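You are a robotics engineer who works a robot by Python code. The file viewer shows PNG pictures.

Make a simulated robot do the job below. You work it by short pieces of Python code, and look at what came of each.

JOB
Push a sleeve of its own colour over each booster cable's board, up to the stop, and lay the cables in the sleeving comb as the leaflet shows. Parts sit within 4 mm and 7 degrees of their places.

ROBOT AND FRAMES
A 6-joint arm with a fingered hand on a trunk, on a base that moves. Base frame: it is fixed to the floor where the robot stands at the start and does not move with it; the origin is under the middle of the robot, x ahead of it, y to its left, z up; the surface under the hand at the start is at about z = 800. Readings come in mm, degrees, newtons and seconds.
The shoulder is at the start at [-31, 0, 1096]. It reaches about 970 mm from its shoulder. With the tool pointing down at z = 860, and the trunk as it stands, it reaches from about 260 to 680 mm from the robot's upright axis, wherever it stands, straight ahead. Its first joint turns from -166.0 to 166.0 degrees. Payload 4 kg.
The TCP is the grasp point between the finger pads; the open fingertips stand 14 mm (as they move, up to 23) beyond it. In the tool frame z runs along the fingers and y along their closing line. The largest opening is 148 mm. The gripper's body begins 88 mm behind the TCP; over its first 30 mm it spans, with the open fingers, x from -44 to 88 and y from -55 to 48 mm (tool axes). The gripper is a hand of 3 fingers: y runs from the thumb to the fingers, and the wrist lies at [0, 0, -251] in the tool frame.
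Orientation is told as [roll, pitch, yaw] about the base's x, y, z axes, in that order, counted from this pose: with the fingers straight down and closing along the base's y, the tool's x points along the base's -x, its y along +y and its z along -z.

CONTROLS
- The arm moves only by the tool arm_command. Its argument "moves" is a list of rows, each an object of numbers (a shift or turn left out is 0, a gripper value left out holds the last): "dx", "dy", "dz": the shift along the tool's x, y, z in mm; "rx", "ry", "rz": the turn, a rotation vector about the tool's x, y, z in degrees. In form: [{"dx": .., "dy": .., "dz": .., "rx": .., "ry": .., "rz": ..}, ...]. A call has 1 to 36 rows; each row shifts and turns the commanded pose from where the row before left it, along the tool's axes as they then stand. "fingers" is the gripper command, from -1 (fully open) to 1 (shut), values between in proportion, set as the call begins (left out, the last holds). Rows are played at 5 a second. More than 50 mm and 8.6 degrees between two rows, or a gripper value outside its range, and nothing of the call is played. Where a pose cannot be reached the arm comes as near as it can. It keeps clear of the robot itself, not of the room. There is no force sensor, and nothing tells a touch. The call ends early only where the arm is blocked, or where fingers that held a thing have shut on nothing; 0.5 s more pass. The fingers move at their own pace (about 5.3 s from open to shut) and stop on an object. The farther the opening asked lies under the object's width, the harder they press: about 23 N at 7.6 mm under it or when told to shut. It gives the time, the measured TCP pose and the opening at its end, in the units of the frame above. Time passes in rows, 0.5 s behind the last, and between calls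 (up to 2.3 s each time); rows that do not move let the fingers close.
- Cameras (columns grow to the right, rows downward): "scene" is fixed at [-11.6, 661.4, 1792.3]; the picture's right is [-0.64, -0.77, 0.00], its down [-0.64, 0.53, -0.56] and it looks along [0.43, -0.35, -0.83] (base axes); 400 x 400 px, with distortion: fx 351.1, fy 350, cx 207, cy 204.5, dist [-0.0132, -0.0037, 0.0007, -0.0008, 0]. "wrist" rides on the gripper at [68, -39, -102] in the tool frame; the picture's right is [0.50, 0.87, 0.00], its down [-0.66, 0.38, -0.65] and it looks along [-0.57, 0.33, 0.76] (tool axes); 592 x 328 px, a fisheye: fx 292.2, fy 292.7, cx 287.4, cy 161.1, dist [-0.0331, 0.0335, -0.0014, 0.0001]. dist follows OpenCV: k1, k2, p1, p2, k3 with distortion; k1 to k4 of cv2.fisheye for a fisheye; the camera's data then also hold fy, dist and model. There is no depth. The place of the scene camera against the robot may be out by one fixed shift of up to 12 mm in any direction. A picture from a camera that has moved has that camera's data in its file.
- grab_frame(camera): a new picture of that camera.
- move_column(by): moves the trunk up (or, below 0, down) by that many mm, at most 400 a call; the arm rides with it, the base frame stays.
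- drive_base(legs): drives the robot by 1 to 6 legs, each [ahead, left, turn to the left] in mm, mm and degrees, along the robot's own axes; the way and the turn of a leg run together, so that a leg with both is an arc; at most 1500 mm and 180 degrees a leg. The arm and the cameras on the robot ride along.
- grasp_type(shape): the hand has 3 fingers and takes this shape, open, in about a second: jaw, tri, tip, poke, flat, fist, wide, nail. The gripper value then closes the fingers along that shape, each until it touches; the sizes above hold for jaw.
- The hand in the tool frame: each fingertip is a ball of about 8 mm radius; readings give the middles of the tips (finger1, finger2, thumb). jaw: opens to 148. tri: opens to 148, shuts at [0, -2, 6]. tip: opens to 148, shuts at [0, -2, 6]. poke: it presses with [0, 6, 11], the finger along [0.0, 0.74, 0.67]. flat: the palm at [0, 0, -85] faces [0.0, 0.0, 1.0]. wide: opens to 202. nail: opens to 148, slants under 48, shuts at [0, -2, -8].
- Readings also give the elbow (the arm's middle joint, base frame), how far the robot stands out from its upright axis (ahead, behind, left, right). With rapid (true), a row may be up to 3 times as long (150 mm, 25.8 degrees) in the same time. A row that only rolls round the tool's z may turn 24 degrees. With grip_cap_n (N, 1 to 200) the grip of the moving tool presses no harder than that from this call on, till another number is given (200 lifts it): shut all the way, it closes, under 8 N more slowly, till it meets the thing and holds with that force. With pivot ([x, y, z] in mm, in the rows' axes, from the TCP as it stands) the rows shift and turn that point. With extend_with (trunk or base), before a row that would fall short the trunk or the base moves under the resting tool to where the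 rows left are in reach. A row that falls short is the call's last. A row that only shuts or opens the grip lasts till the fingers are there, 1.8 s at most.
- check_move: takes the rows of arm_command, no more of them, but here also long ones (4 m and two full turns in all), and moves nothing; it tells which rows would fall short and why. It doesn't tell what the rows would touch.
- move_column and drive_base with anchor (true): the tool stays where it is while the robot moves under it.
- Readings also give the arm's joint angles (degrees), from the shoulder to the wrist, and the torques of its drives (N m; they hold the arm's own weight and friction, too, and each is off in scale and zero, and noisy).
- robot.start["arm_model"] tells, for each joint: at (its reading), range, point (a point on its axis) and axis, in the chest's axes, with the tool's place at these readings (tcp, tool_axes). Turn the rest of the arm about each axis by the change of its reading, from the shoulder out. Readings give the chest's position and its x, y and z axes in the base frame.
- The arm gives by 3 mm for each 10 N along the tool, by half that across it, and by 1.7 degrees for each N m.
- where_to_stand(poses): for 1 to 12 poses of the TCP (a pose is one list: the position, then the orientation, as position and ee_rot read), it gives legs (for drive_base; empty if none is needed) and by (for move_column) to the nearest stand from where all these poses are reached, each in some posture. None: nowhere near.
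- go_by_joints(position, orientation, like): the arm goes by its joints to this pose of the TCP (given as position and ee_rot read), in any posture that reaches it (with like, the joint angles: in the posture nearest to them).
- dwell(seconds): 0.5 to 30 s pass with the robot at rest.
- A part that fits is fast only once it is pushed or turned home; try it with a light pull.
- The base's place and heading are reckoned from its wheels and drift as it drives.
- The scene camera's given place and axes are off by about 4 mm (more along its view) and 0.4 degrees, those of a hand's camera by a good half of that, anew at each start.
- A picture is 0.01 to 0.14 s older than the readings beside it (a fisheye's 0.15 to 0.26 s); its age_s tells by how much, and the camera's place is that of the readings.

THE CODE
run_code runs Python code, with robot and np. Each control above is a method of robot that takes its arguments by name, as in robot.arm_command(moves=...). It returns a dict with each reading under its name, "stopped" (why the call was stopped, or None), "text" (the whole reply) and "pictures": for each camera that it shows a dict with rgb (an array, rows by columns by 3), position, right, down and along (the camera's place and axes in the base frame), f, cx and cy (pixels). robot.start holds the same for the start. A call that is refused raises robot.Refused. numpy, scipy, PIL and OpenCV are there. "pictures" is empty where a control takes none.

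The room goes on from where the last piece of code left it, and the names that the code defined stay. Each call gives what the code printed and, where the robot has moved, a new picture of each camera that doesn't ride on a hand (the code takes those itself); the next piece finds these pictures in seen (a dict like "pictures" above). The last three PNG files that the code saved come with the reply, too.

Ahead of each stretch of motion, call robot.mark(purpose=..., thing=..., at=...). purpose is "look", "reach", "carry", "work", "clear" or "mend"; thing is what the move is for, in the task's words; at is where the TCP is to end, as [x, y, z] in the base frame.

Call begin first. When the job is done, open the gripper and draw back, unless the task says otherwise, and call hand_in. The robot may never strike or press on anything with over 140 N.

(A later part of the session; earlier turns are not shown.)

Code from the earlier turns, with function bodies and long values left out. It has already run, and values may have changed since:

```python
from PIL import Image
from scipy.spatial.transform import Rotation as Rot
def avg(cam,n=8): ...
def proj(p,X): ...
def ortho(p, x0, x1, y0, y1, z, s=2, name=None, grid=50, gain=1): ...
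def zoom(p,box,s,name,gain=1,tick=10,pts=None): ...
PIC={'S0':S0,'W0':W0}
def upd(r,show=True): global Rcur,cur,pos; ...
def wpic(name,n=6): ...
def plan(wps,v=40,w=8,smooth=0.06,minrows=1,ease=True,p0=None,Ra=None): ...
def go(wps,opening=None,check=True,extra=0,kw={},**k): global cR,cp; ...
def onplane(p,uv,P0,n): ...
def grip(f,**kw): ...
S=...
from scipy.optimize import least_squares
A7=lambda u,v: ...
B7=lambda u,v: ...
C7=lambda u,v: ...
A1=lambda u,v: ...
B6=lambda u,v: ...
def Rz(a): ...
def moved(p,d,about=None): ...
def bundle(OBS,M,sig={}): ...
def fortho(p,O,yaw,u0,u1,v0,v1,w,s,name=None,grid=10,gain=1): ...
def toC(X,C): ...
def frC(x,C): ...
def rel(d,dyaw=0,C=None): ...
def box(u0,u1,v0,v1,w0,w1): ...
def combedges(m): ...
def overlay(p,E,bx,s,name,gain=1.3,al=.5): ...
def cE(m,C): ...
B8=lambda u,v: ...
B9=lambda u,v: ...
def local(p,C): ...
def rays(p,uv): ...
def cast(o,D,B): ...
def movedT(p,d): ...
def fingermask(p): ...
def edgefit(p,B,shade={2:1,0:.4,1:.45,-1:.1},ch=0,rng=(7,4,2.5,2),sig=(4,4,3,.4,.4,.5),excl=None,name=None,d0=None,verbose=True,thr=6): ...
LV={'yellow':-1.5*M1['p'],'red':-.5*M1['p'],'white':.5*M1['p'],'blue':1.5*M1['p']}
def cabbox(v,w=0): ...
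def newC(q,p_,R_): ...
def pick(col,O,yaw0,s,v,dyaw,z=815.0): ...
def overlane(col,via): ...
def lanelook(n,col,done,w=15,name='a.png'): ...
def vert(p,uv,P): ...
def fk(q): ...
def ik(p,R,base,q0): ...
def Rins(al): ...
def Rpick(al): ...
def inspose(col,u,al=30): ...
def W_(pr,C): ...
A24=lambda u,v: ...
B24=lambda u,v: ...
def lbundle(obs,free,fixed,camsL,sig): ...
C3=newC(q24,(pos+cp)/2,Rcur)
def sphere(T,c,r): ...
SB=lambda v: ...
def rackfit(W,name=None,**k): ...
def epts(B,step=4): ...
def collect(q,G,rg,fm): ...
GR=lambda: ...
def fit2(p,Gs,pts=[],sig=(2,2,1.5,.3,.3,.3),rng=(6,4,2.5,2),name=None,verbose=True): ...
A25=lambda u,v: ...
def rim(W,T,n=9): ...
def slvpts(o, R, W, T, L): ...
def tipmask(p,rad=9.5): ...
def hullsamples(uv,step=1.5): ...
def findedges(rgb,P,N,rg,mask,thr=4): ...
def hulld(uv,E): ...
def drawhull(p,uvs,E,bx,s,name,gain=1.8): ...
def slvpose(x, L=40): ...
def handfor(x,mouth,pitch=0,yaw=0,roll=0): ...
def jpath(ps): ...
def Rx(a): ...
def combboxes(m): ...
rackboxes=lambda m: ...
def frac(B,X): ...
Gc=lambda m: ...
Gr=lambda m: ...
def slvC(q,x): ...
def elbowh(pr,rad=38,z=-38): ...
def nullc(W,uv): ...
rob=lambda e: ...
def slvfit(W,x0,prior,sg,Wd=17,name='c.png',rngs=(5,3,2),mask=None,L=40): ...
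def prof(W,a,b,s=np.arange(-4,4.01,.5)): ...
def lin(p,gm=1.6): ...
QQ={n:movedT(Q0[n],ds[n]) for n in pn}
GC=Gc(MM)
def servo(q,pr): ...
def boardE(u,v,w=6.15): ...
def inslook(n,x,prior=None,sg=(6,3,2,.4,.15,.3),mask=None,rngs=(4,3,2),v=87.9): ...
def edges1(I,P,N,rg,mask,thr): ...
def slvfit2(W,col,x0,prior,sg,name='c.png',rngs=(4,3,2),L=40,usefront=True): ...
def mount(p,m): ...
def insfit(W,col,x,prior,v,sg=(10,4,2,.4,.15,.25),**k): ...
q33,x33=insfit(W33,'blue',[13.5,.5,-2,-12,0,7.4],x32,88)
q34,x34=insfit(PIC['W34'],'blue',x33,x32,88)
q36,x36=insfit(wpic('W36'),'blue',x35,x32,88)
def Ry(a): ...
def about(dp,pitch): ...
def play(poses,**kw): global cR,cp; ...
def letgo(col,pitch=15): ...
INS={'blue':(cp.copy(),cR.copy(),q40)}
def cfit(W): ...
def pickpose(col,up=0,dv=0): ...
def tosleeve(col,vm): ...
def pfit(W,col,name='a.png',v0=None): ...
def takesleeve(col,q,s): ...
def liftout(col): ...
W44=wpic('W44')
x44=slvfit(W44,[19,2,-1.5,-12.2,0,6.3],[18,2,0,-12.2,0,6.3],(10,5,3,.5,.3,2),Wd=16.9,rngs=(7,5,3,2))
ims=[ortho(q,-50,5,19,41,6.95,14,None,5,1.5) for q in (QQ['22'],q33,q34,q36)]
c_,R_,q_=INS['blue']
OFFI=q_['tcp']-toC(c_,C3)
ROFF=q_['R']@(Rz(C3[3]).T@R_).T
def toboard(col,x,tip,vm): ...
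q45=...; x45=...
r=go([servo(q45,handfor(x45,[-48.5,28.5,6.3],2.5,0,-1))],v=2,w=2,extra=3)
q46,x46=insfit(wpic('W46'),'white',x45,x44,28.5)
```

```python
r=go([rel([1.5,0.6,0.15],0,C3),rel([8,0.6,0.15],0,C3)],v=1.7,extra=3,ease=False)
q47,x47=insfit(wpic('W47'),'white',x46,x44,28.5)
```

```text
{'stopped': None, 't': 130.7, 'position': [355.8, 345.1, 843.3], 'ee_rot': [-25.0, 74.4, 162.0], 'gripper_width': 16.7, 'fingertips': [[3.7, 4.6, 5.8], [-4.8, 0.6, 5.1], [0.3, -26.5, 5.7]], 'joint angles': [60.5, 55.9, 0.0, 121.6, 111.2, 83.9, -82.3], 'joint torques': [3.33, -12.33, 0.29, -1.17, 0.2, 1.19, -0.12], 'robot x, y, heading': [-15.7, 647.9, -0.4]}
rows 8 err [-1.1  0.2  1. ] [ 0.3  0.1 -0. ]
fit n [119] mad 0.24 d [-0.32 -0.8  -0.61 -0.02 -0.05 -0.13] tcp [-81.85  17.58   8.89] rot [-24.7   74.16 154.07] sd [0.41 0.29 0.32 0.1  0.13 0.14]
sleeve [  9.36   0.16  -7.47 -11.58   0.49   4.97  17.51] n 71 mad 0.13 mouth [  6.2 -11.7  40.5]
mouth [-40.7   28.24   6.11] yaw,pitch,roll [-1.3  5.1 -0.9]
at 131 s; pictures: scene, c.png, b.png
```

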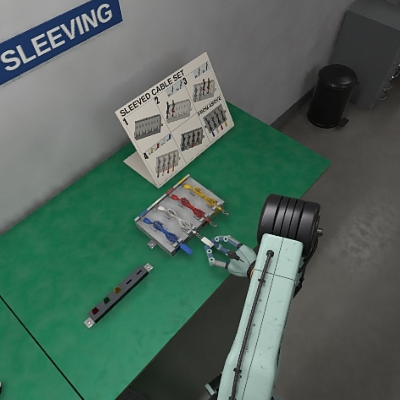

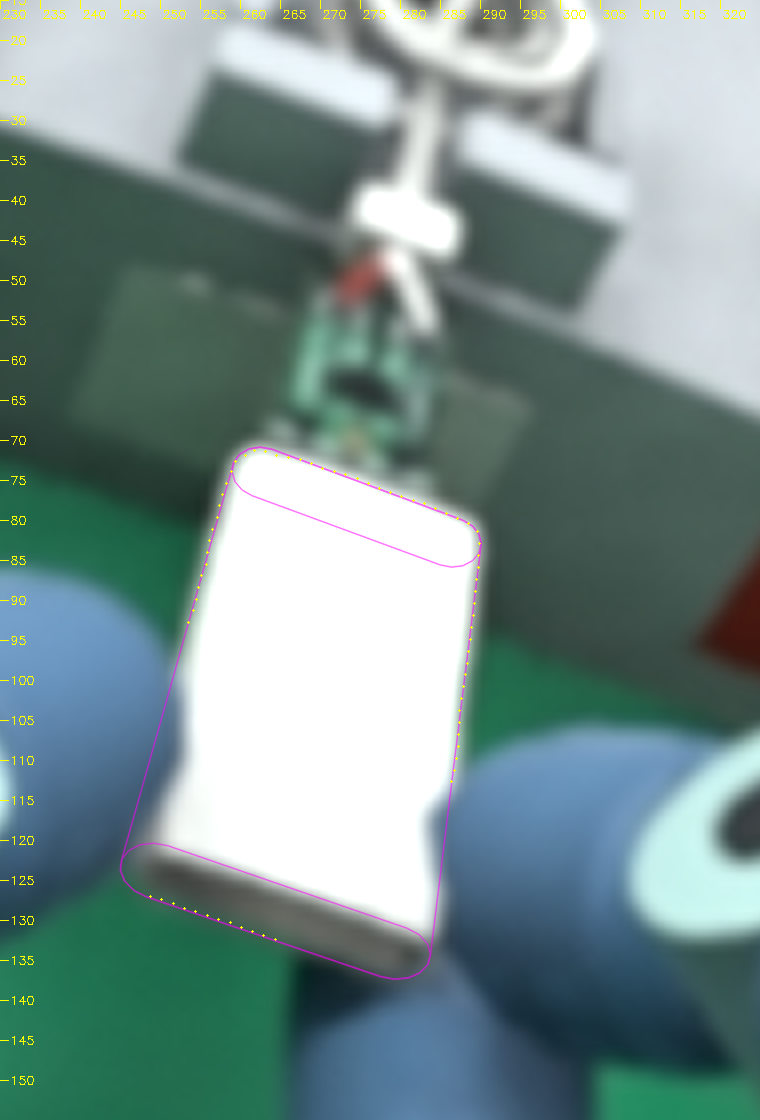

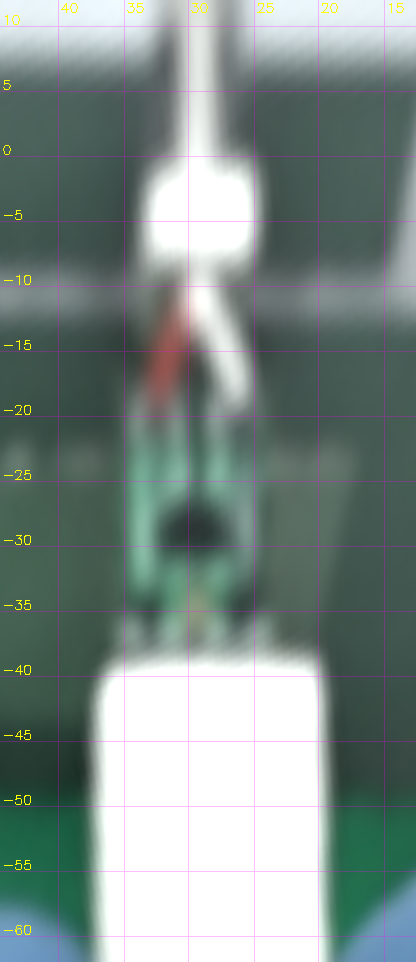

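```python
r=go([rel([2,0.3,-1.6],0,C3),rel([6,0.4,-2.5],0,C3),rel([18,0.4,-2.8],0,C3)],v=3,extra=3,ease=False)
q48,x48=insfit(wpic('W48'),'white',x47+[4,0,0,0,0,0],x44,28.5)
```

```text
{'stopped': None, 't': 132.8, 'position': [374.1, 348.3, 838.0], 'ee_rot': [-25.0, 74.4, 162.0], 'gripper_width': 16.7, 'fingertips': [[3.7, 4.6, 5.8], [-4.8, 0.6, 5.1], [0.3, -26.5, 5.7]], 'joint angles': [57.9, 56.1, 0.0, 120.4, 113.7, 83.4, -81.4], 'joint torques': [2.87, -12.34, 0.25, -0.97, 0.19, 1.2, -0.09], 'robot x, y, heading': [-15.7, 647.9, -0.4]}
rows 10 err [-0.5  0.4 -1.5] [ 0.3  0.1 -0. ]
fit n [128] mad 0.25 d [-0.67 -0.86  1.84 -0.05 -0.07 -0.11] tcp [-63.62  18.02   6.04] rot [-24.64  74.19 154.15] sd [0.3  0.23 0.26 0.09 0.13 0.13]
sleeve [ 13.5    0.87  -8.12 -11.47   0.45   4.99  17.4 ] n 76 mad 0.13 mouth [  8.5 -12.1  40. ]
mouth [-22.4   28.73   5.73] yaw,pitch,roll [-1.1  1.  -1.6]
at 133 s; pictures: scene, c.png, b.png
```

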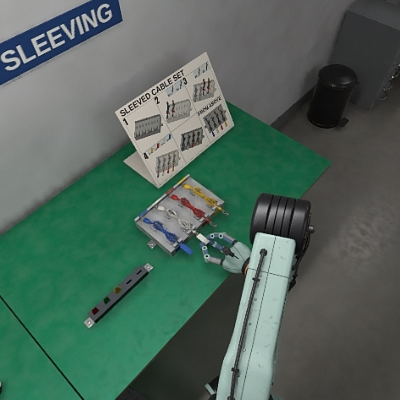

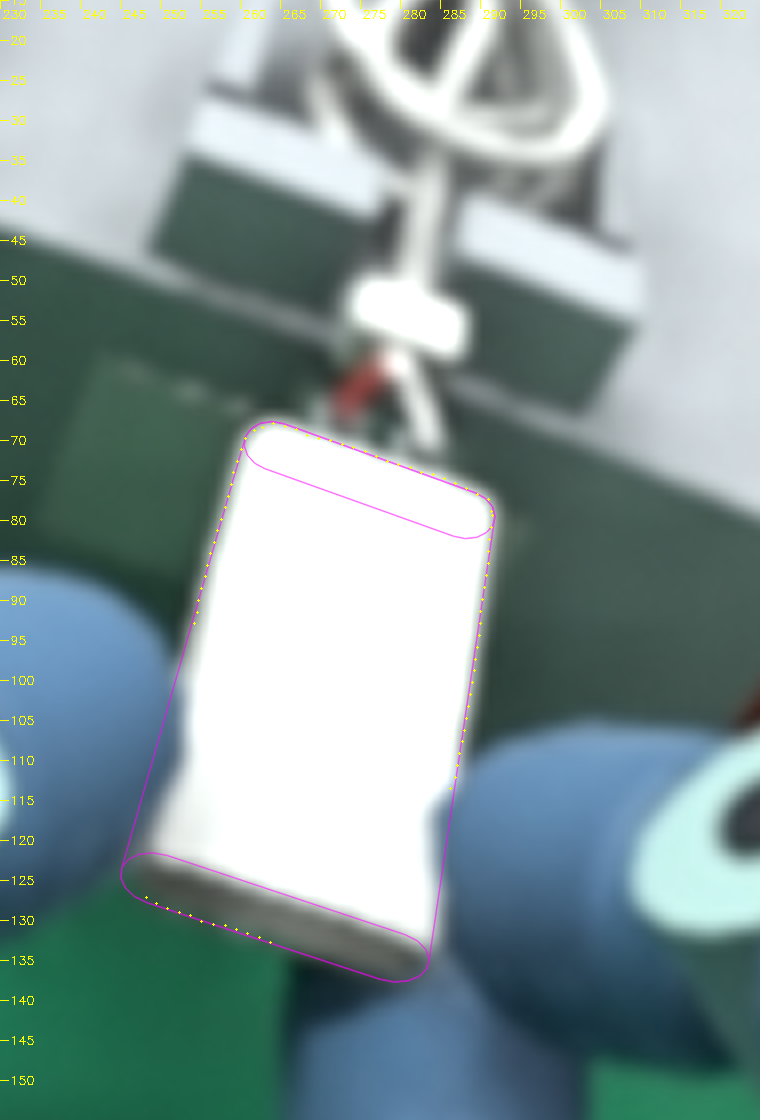

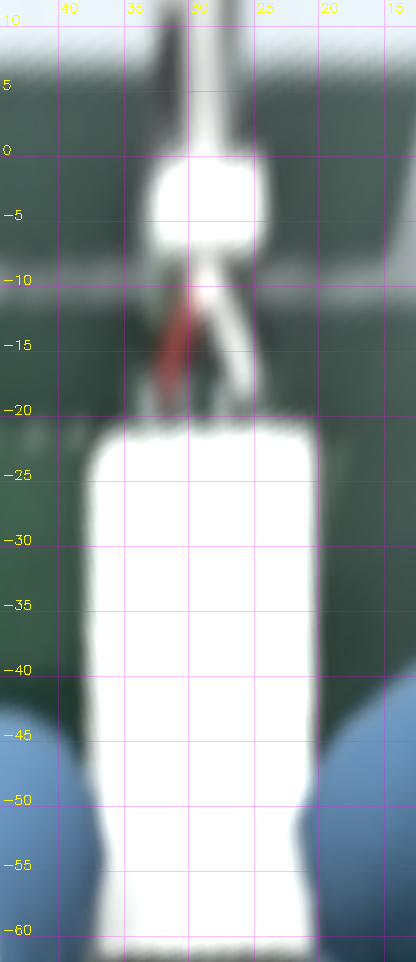

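```python
def home(col,q,x,xp,v,dv=0,dw=0,n='W'):
    m,_=slvC(q,x);L=-9.5-m[0]
    ps=[rel([a,dv*min(1,a/L),dw*min(1,a/L)],0,C3) for a in list(np.linspace(0,L-1,int(np.ceil(L/4))+1)[1:])+[L+.6,L+1.9,L+2.8,L+2.8,L+2.8]]
    play(ps);qa,xa=insfit(wpic(n+'a'),col,x,xp,v,sg=(10,4,2,.4,.15,2),name=None)
    if slvC(qa,xa)[0][0]<-11: print('short of the stop');return qa,xa
    go([rel([-4.1,0,0],0,C3)],v=1.5,extra=3,ease=False)
    qb,xb=insfit(wpic(n+'b'),col,xa,xp,v,sg=(10,4,2,.4,.15,2))
    Image.fromarray(np.hstack([ortho(q_,-58,30,v-15,v+15,6.95,12,None,5,1. if col in('white','yellow') else 1.4) for q_ in(q,qa,qb)])).save('b.png')
    return qb,xb
q49,x49=home('white',q48,x48,x44,29,dv=.3,n='W49')
```

```text
mouth [-22.4   28.73   5.73] yaw,pitch,roll [-1.1  1.  -1.6]
{'stopped': None, 't': 135.2, 'position': [388.8, 350.3, 838.2], 'ee_rot': [-25.0, 74.4, 162.0], 'gripper_width': 15.0, 'fingertips': [[3.7, 4.6, 5.8], [-2.9, -1.0, 3.1], [0.8, -21.3, 4.7]], 'joint angles': [55.8, 56.0, 0.0, 119.4, 115.6, 82.8, -80.5], 'joint torques': [2.24, -12.76, 0.33, -1.69, 0.32, 1.07, -0.08], 'robot x, y, heading': [-15.7, 647.9, -0.4]}
fit n [113] mad 0.24 d [-0.49 -0.31  1.3  -0.04 -0.09 -0.09] tcp [-48.61  18.4    5.71] rot [-24.7   74.21 154.11] sd [0.25 0.19 0.23 0.09 0.13 0.11]
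sleeve [ 14.82   1.18 -10.19 -10.4    0.31   5.24  17.65] n 63 mad 0.27 mouth [  9.1 -11.2  39.6]
mouth [-7.68 28.17  5.92] yaw,pitch,roll [-0.9 -0.3 -3.7]
mouth [-7.68 28.17  5.92] yaw,pitch,roll [-0.9 -0.3 -3.7]
{'stopped': None, 't': 136.9, 'position': [384.6, 348.3, 838.7], 'ee_rot': [-25.0, 74.4, 162.0], 'gripper_width': 0.7, 'fingertips': [[7.6, 3.8, 7.7], [-6.2, 0.4, 6.7], [0.1, -13.2, 5.8]], 'joint angles': [56.4, 56.0, 0.0, 119.6, 115.1, 82.9, -80.7], 'joint torques': [2.77, -12.79, 0.29, -1.47, 0.22, 1.2, -0.12], 'robot x, y, heading': [-15.7, 647.9, -0.4]}
rows 6 err [-1.5 -1.6 -0.8] [ 0.3  0.1 -0. ]
fit n [107] mad 0.23 d [ 0.44  0.75  0.71 -0.05 -0.06 -0.12] tcp [-52.13  18.09   5.61] rot [-24.62  74.18 154.15] sd [0.26 0.21 0.24 0.1  0.13 0.12]
sleeve [ 18.35   0.5   -7.   -11.76   0.27   5.69  16.86] n 15 mad 0.29 mouth [ 11.  -12.1  38.5]
mouth [-11.71  28.53   8.04] yaw,pitch,roll [-2.  -3.9 -0.5]
at 137 s; pictures: scene, c.png, b.png
```

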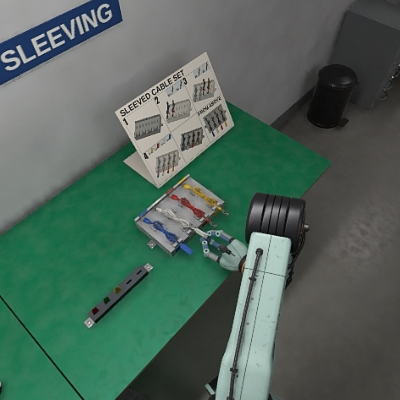

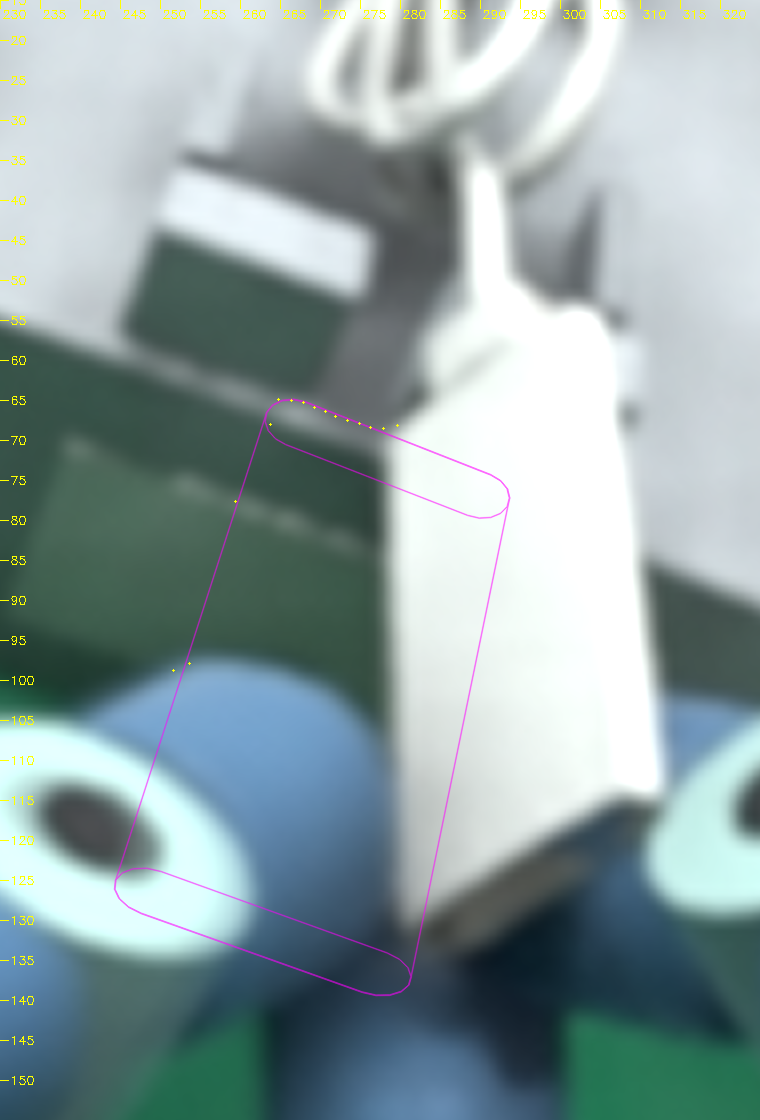

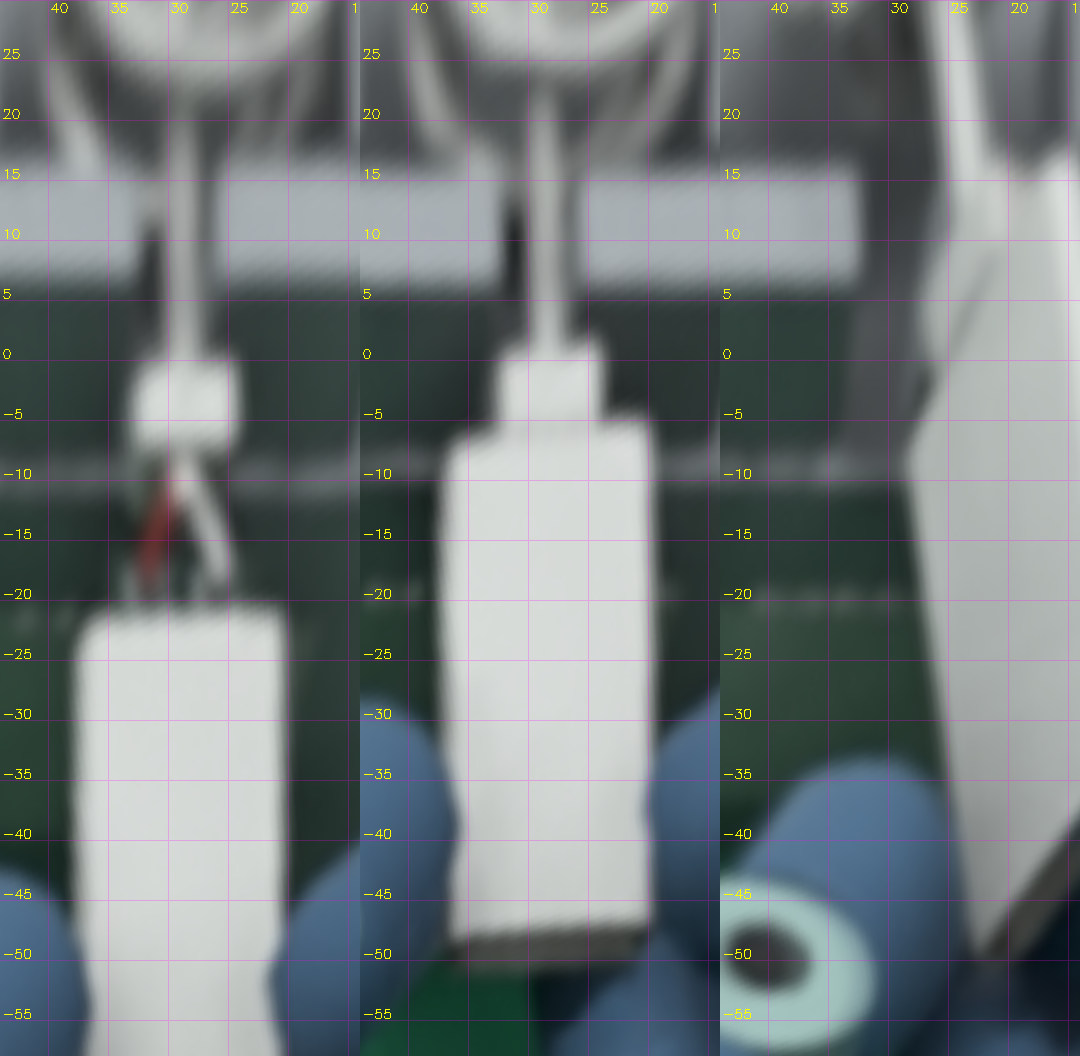

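```python
import inspect
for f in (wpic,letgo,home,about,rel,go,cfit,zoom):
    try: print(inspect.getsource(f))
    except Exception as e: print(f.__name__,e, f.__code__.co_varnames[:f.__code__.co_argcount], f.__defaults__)
W=wpic('W50')
from PIL import Image
Image.fromarray(W['rgb']).resize((1184,656),Image.LANCZOS).save('a.png')
S=avg('scene')
Image.fromarray(np.clip(S['rgb'],0,255).astype(np.uint8)).resize((1200,1200),Image.LANCZOS).save('b.png')
```

```text
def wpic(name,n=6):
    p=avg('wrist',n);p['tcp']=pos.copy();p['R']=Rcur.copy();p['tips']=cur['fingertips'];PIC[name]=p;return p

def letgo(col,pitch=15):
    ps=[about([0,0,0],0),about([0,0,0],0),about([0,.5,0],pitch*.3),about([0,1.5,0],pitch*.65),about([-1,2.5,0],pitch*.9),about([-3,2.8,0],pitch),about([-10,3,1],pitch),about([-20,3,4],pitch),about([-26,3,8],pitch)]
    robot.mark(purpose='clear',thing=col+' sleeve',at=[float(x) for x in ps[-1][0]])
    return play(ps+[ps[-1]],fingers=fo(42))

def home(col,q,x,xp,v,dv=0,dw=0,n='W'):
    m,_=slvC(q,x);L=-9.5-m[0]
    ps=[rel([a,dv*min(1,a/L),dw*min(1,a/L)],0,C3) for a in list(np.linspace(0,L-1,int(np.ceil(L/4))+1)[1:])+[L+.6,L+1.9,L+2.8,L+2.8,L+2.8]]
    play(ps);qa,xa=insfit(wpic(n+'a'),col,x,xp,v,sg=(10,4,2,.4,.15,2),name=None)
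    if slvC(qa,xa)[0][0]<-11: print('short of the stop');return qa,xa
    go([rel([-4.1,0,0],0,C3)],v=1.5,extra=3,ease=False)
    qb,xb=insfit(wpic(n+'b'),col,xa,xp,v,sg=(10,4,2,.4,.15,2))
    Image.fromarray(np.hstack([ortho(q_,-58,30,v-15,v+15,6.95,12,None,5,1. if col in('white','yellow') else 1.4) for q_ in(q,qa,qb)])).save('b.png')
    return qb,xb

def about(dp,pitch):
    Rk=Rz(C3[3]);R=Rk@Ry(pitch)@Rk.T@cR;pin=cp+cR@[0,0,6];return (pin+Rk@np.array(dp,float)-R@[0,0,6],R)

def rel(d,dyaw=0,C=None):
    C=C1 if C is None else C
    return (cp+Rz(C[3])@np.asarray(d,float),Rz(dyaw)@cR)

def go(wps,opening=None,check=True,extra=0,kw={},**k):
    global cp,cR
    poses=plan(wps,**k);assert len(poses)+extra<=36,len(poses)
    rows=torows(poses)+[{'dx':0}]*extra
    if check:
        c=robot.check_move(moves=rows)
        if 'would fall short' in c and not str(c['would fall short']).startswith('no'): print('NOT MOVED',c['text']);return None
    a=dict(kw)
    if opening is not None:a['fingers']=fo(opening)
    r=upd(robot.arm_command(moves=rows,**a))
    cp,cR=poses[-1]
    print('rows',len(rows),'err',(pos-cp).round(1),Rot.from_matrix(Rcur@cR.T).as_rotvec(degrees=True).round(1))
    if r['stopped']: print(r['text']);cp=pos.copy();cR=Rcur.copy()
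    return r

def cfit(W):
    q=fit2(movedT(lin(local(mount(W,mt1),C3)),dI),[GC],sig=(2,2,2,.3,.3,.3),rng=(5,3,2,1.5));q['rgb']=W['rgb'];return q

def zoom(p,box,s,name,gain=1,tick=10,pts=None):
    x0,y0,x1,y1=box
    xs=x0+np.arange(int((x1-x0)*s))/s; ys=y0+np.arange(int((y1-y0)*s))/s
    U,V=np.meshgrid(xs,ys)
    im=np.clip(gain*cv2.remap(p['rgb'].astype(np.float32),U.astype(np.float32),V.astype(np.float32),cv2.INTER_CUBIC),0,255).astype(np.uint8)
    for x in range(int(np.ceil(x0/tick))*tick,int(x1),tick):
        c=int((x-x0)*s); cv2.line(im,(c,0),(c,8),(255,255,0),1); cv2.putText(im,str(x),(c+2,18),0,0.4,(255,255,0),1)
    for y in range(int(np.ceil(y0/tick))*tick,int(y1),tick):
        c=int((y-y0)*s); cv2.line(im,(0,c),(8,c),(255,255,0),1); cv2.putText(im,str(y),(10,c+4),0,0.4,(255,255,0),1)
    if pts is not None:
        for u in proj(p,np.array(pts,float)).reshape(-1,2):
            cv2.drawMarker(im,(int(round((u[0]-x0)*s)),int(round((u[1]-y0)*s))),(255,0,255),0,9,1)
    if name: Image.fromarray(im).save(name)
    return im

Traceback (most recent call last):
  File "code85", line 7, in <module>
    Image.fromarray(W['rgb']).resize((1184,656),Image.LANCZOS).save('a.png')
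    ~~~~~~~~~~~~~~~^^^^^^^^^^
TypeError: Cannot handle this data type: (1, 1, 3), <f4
at 137 s; pictures: none, as the robot has not moved
```

```python
u8=lambda a:np.clip(a,0,255).astype(np.uint8)
Image.fromarray(u8(W['rgb'])).resize((1776,984),Image.LANCZOS).save('a.png')
S=avg('scene')
Image.fromarray(u8(S['rgb'])).resize((1200,1200),Image.LANCZOS).save('b.png')
Image.fromarray(u8(PIC['W49a']['rgb'])).resize((1776,984),Image.LANCZOS).save('c.png')
print(cur['text'])
```

```text
t: 136.9
position: [384.6, 348.3, 838.7]
ee_rot: [-25.0, 74.4, 162.0]
gripper_width: 0.7
shape: jaw
fingertips: [[7.6, 3.8, 7.7], [-6.2, 0.4, 6.7], [0.1, -13.2, 5.8]]
joint angles: [56.4, 56.0, 0.0, 119.6, 115.1, 82.9, -80.7]
joint torques: [2.77, -12.79, 0.29, -1.47, 0.22, 1.2, -0.12]
elbow: [163.5, 371.3, 1241.9]
joints allow a turn about the tool's z of: [250.0, -90.0]
trunk travel left (down, up): [-248.0, 69.0]
robot x, y, heading: [-15.7, 647.9, -0.4]
stands out: [421.0, 294.0, 341.0, 384.0]
chest position: [-72.2, 648.4, 1100.1]
chest axes: [[0.9877, -0.0107, -0.1557], [0.0108, 0.9999, 0.0], [0.1557, -0.0017, 0.9878]]
at 137 s; pictures: a.png, b.png, c.png
```

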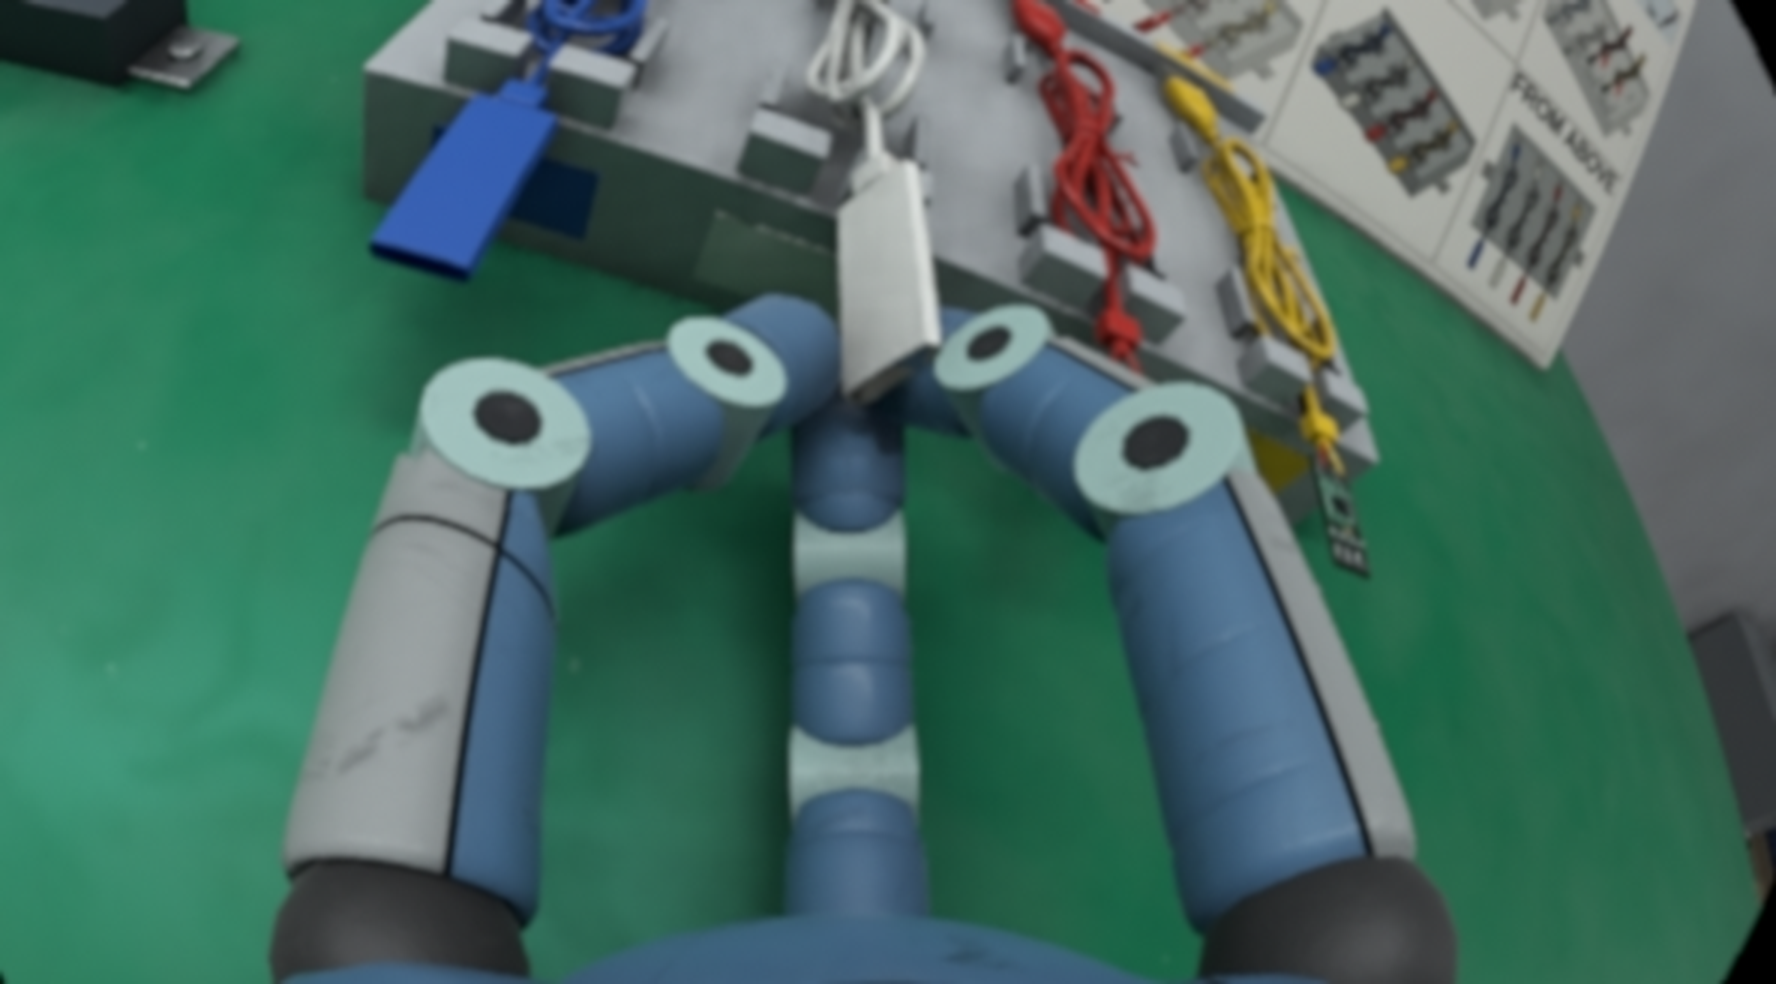

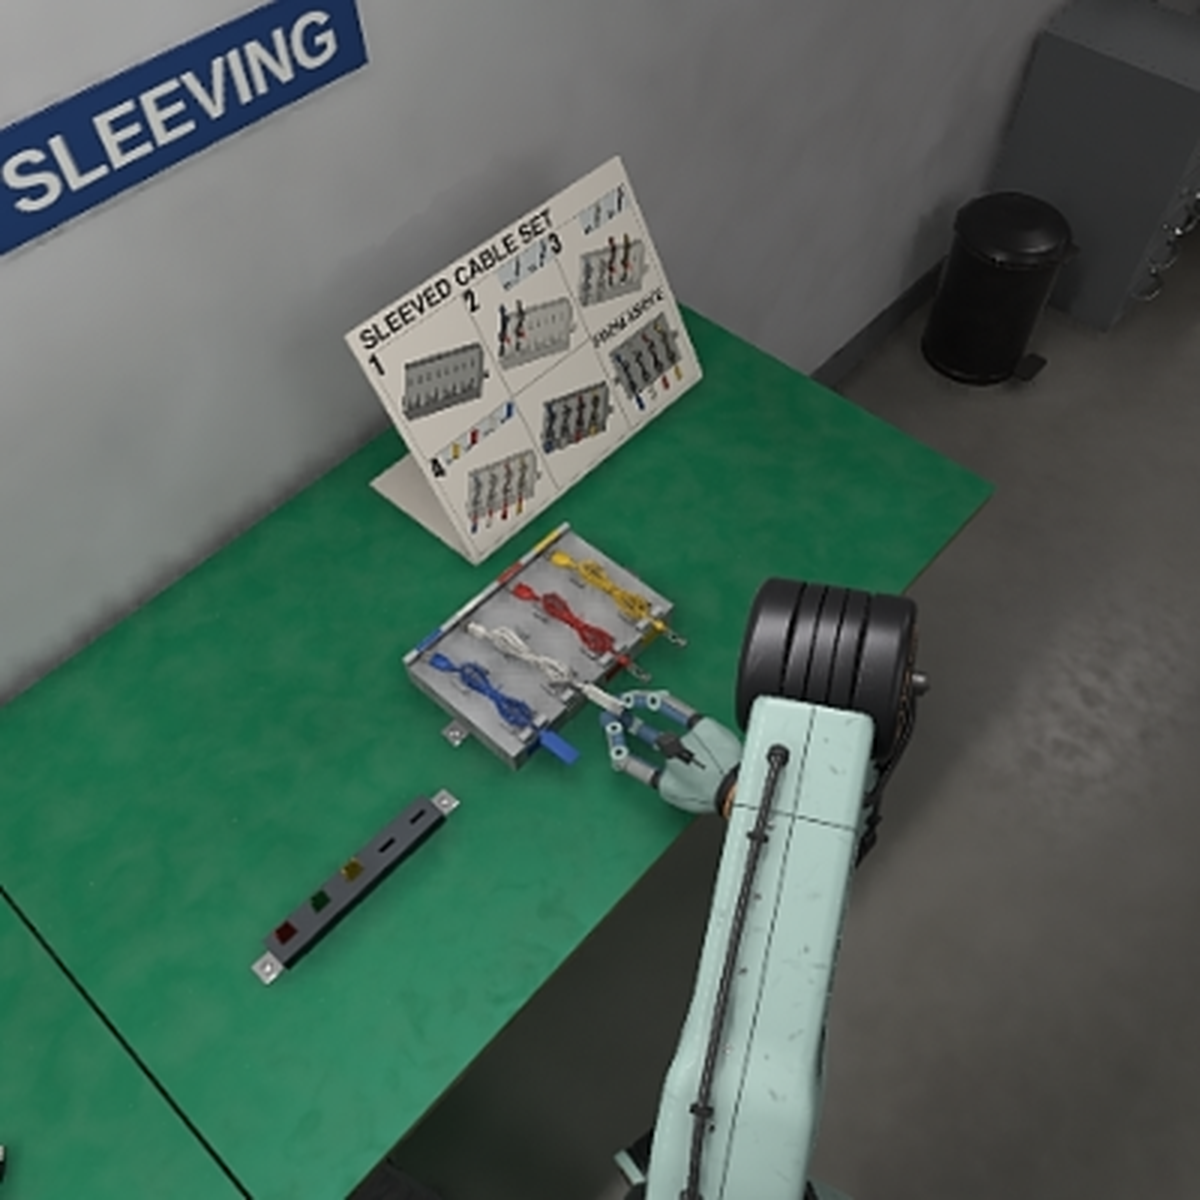

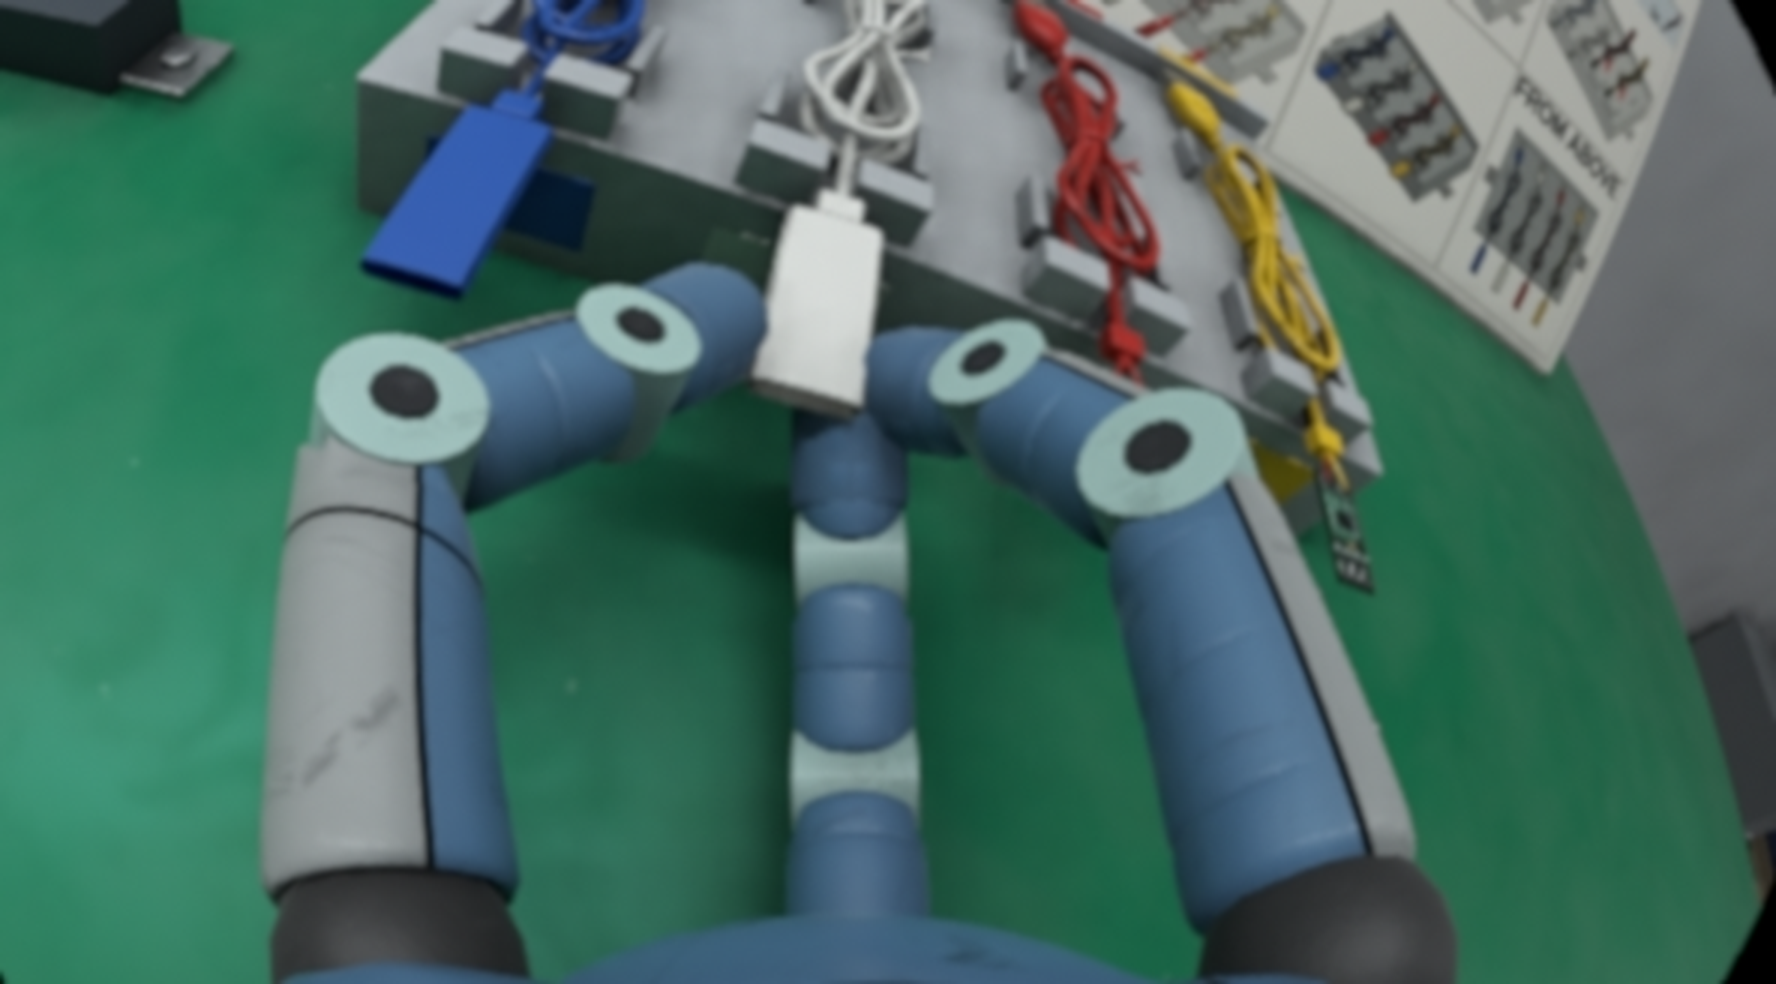

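```python
zoom(W,(235,0,345,150),8,'a.png')
im=zoom(S,(128,175,238,265),10,'b.png')
```

```text
at 137 s; pictures: a.png, b.png
```

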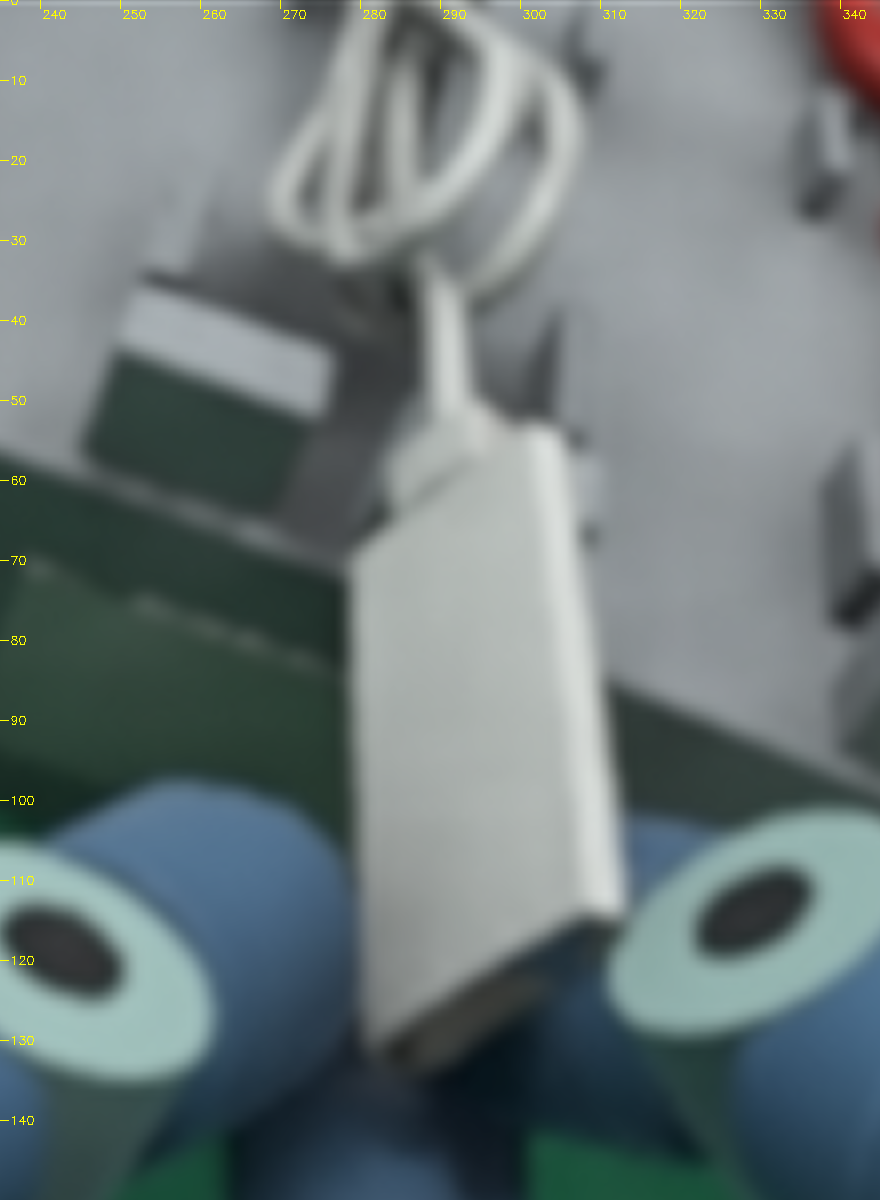

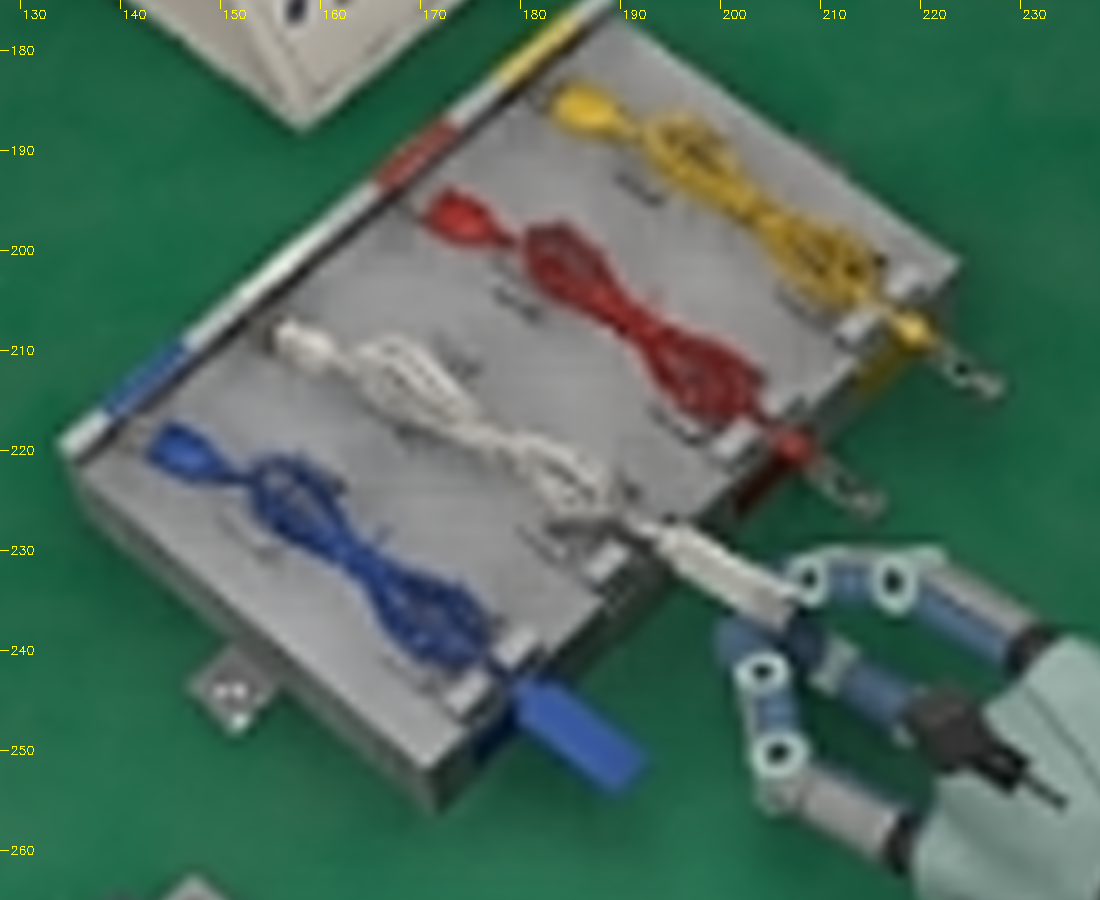

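```python
q=cfit(W);print(q['tcp'],q['position'])
for t,n in zip(cur['fingertips'],('f1','f2','th')):print(n,(q['tcp']+q['R']@np.array(t)).round(1))
# sleeve local: x along u from rear(0) to mouth(40), y=+v, z up
Pm=np.array([[0,8.35,2],[0,-8.35,2],[0,-8.35,-2],[40,-8.35,2],[40,-8.35,-2],[40,8.35,2],[0,8.35,-2]])
Up=np.array([[280.3,132.5],[307.7,113.6],[313.5,115],[299.8,52.5],[304.5,53.8],[278.6,69.5],[286,135.5]])
def f(x):
    R=Rot.from_euler('ZYX',x[3:],degrees=True).as_matrix();return (proj(q,x[:3]+Pm@R.T)-Up).ravel()
so=least_squares(f,[-50,20,17,0,0,-55]);print(so.x.round(1),f(so.x).round(1))
R=Rot.from_euler('ZYX',so.x[3:],degrees=True).as_matrix()
for L in (0,40,55,75,112,150,200):print(L,(so.x[:3]+R[:,0]*L).round(1))
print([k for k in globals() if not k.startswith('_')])
```

```text
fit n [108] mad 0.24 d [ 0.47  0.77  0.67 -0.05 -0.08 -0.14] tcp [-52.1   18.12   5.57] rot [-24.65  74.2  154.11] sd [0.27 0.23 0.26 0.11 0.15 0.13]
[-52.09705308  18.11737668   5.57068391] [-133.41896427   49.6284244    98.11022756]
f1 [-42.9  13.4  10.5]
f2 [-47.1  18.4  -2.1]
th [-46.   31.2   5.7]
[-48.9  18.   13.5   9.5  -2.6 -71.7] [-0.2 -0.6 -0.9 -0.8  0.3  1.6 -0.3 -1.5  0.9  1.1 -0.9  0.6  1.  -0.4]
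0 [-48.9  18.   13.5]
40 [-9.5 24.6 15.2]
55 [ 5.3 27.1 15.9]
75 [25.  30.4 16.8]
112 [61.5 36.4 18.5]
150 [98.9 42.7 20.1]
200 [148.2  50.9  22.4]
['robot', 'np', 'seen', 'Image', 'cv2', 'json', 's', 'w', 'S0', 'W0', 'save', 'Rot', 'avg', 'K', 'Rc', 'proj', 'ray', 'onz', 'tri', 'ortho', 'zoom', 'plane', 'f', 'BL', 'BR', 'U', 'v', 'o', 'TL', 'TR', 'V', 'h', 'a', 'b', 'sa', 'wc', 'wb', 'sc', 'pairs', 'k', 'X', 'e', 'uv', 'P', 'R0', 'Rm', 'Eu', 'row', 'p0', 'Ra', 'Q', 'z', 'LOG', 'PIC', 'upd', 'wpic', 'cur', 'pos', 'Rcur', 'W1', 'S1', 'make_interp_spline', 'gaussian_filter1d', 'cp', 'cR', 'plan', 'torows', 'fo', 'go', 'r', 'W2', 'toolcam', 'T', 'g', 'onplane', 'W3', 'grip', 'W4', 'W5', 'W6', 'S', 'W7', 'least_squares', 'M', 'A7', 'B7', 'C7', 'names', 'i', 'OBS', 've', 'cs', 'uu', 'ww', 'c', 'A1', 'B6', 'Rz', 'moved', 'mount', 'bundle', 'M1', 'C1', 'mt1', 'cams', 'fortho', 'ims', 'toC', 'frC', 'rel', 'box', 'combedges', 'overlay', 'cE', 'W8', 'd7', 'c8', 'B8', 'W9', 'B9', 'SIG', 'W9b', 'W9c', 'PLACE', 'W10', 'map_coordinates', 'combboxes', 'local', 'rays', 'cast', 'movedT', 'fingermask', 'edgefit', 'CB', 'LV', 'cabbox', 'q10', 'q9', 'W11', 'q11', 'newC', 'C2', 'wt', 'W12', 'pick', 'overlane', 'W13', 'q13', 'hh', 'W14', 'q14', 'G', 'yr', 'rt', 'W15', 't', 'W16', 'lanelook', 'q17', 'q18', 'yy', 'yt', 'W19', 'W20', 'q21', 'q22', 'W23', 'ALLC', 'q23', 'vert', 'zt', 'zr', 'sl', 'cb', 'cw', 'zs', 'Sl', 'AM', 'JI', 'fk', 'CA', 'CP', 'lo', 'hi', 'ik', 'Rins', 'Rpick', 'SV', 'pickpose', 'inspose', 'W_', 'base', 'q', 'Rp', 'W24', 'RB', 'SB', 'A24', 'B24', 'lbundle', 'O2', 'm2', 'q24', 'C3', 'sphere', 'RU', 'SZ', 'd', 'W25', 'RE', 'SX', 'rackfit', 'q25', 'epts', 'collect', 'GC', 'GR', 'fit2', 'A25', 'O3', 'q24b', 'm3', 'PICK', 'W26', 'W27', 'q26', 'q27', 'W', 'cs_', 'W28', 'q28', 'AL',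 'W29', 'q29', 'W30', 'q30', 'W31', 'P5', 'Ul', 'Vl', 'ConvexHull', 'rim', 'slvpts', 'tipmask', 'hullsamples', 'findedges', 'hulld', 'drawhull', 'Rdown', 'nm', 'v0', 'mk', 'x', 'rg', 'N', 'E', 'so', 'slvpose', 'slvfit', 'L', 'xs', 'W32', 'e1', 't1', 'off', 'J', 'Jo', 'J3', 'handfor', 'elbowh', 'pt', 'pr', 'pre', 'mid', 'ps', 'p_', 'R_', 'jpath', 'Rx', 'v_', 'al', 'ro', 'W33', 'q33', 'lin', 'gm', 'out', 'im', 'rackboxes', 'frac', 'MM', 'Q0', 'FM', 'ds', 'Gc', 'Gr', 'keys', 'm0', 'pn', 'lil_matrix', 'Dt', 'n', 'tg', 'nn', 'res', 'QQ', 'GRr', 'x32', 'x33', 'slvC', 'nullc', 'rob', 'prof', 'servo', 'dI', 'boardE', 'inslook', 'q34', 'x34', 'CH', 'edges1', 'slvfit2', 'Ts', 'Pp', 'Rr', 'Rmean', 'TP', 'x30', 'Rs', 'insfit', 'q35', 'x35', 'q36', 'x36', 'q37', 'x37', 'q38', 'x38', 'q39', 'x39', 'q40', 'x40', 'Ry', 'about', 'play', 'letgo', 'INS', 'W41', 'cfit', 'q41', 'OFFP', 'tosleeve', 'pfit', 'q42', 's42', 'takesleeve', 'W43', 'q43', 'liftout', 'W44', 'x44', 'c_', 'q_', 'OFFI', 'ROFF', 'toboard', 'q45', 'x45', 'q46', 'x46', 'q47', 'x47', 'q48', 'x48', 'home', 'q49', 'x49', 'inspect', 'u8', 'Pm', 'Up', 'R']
at 137 s; pictures: none, as the robot has not moved
```

```python
S=avg('scene',16)
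qs=fit2(lin(local(S,C3)),[GC],sig=(12,12,3,.1,.1,.5),rng=(4,3,2,1.5)) if False else None
```

```text
at 137 s; pictures: none, as the robot has not moved
```

```python
Sc=local(S,C3);print(Sc['position'])
# align scene cam on the comb by its edges
d=np.zeros(3)
def sh(d):
    p=dict(lin(Sc));p['position']=Sc['position']+d;return p
for rg in (4,3,2,1.5):
    X,tg,nn=collect(sh(d),GC,rg,np.zeros((400,400),bool))[:3]
    so=least_squares(lambda d:np.r_[((proj(sh(d),X)-tg)*nn).sum(1)/.4,d[2]/3],d,loss='cauchy');d=so.x;print(len(X),d.round(1),np.median(abs(so.fun))*.4)
Sq=sh(d);Sq['rgb']=S['rgb'];dS=d.copy()
ortho(Sq,-70,170,-60,120,13,5,'a.png',10,1.2);
```

```text
[-398.95263453  384.41005445  957.50371701]
Traceback (most recent call last):
  File "code90", line 7, in <module>
    X,tg,nn=collect(sh(d),GC,rg,np.zeros((400,400),bool))[:3]
            ~~~~~~~^^^^^^^^^^^^^^^^^^^^^^^^^^^^^^^^^^^^^^
  File "code45", line 20, in collect
    pol=sh(.7)-sh(-.7);keep=(np.abs(pol)>.4)&(np.abs(sh(2.5)-sh(.7))<.1)&(np.abs(sh(-2.5)-sh(-.7))<.1);ix=ix[keep];pol=np.sign(pol[keep])
        ~~^^^^
  File "code45", line 19, in <lambda>
    sh=lambda k:np.array([shade[f] for f in cast(o,rays(q,uv[ix]+k*nn[ix]),B)[1]])
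                                                   ~~~~^^^^^^^^^^^^^^^^^^^
  File "code27", line 18, in rays
    n=cv2.fisheye.undistortPoints(np.asarray(uv,float).reshape(-1,1,2),K(p),np.asarray(p['dist'],float)).reshape(-1,2)
      ~~~~~~~~~~~~~~~~~~~~~~~~~~~^^^^^^^^^^^^^^^^^^^^^^^^^^^^^^^^^^^^^^^^^^^^^^^^^^^^^^^^^^^^^^^^^^^^^^^
cv2.error: OpenCV(4.12.0) /io/opencv/modules/calib3d/src/fisheye.cpp:374: error: (-215:Assertion failed) D.total() == 4 && K.size() == Size(3, 3) && (K.depth() == CV_32F || K.depth() == CV_64F) in function 'undistortPoints'
at 137 s; pictures: none, as the robot has not moved
```

```python
ortho(Sc,-70,170,-60,120,7,5,'a.png',10,1.2);
```

```text
at 137 s; pictures: a.png
```

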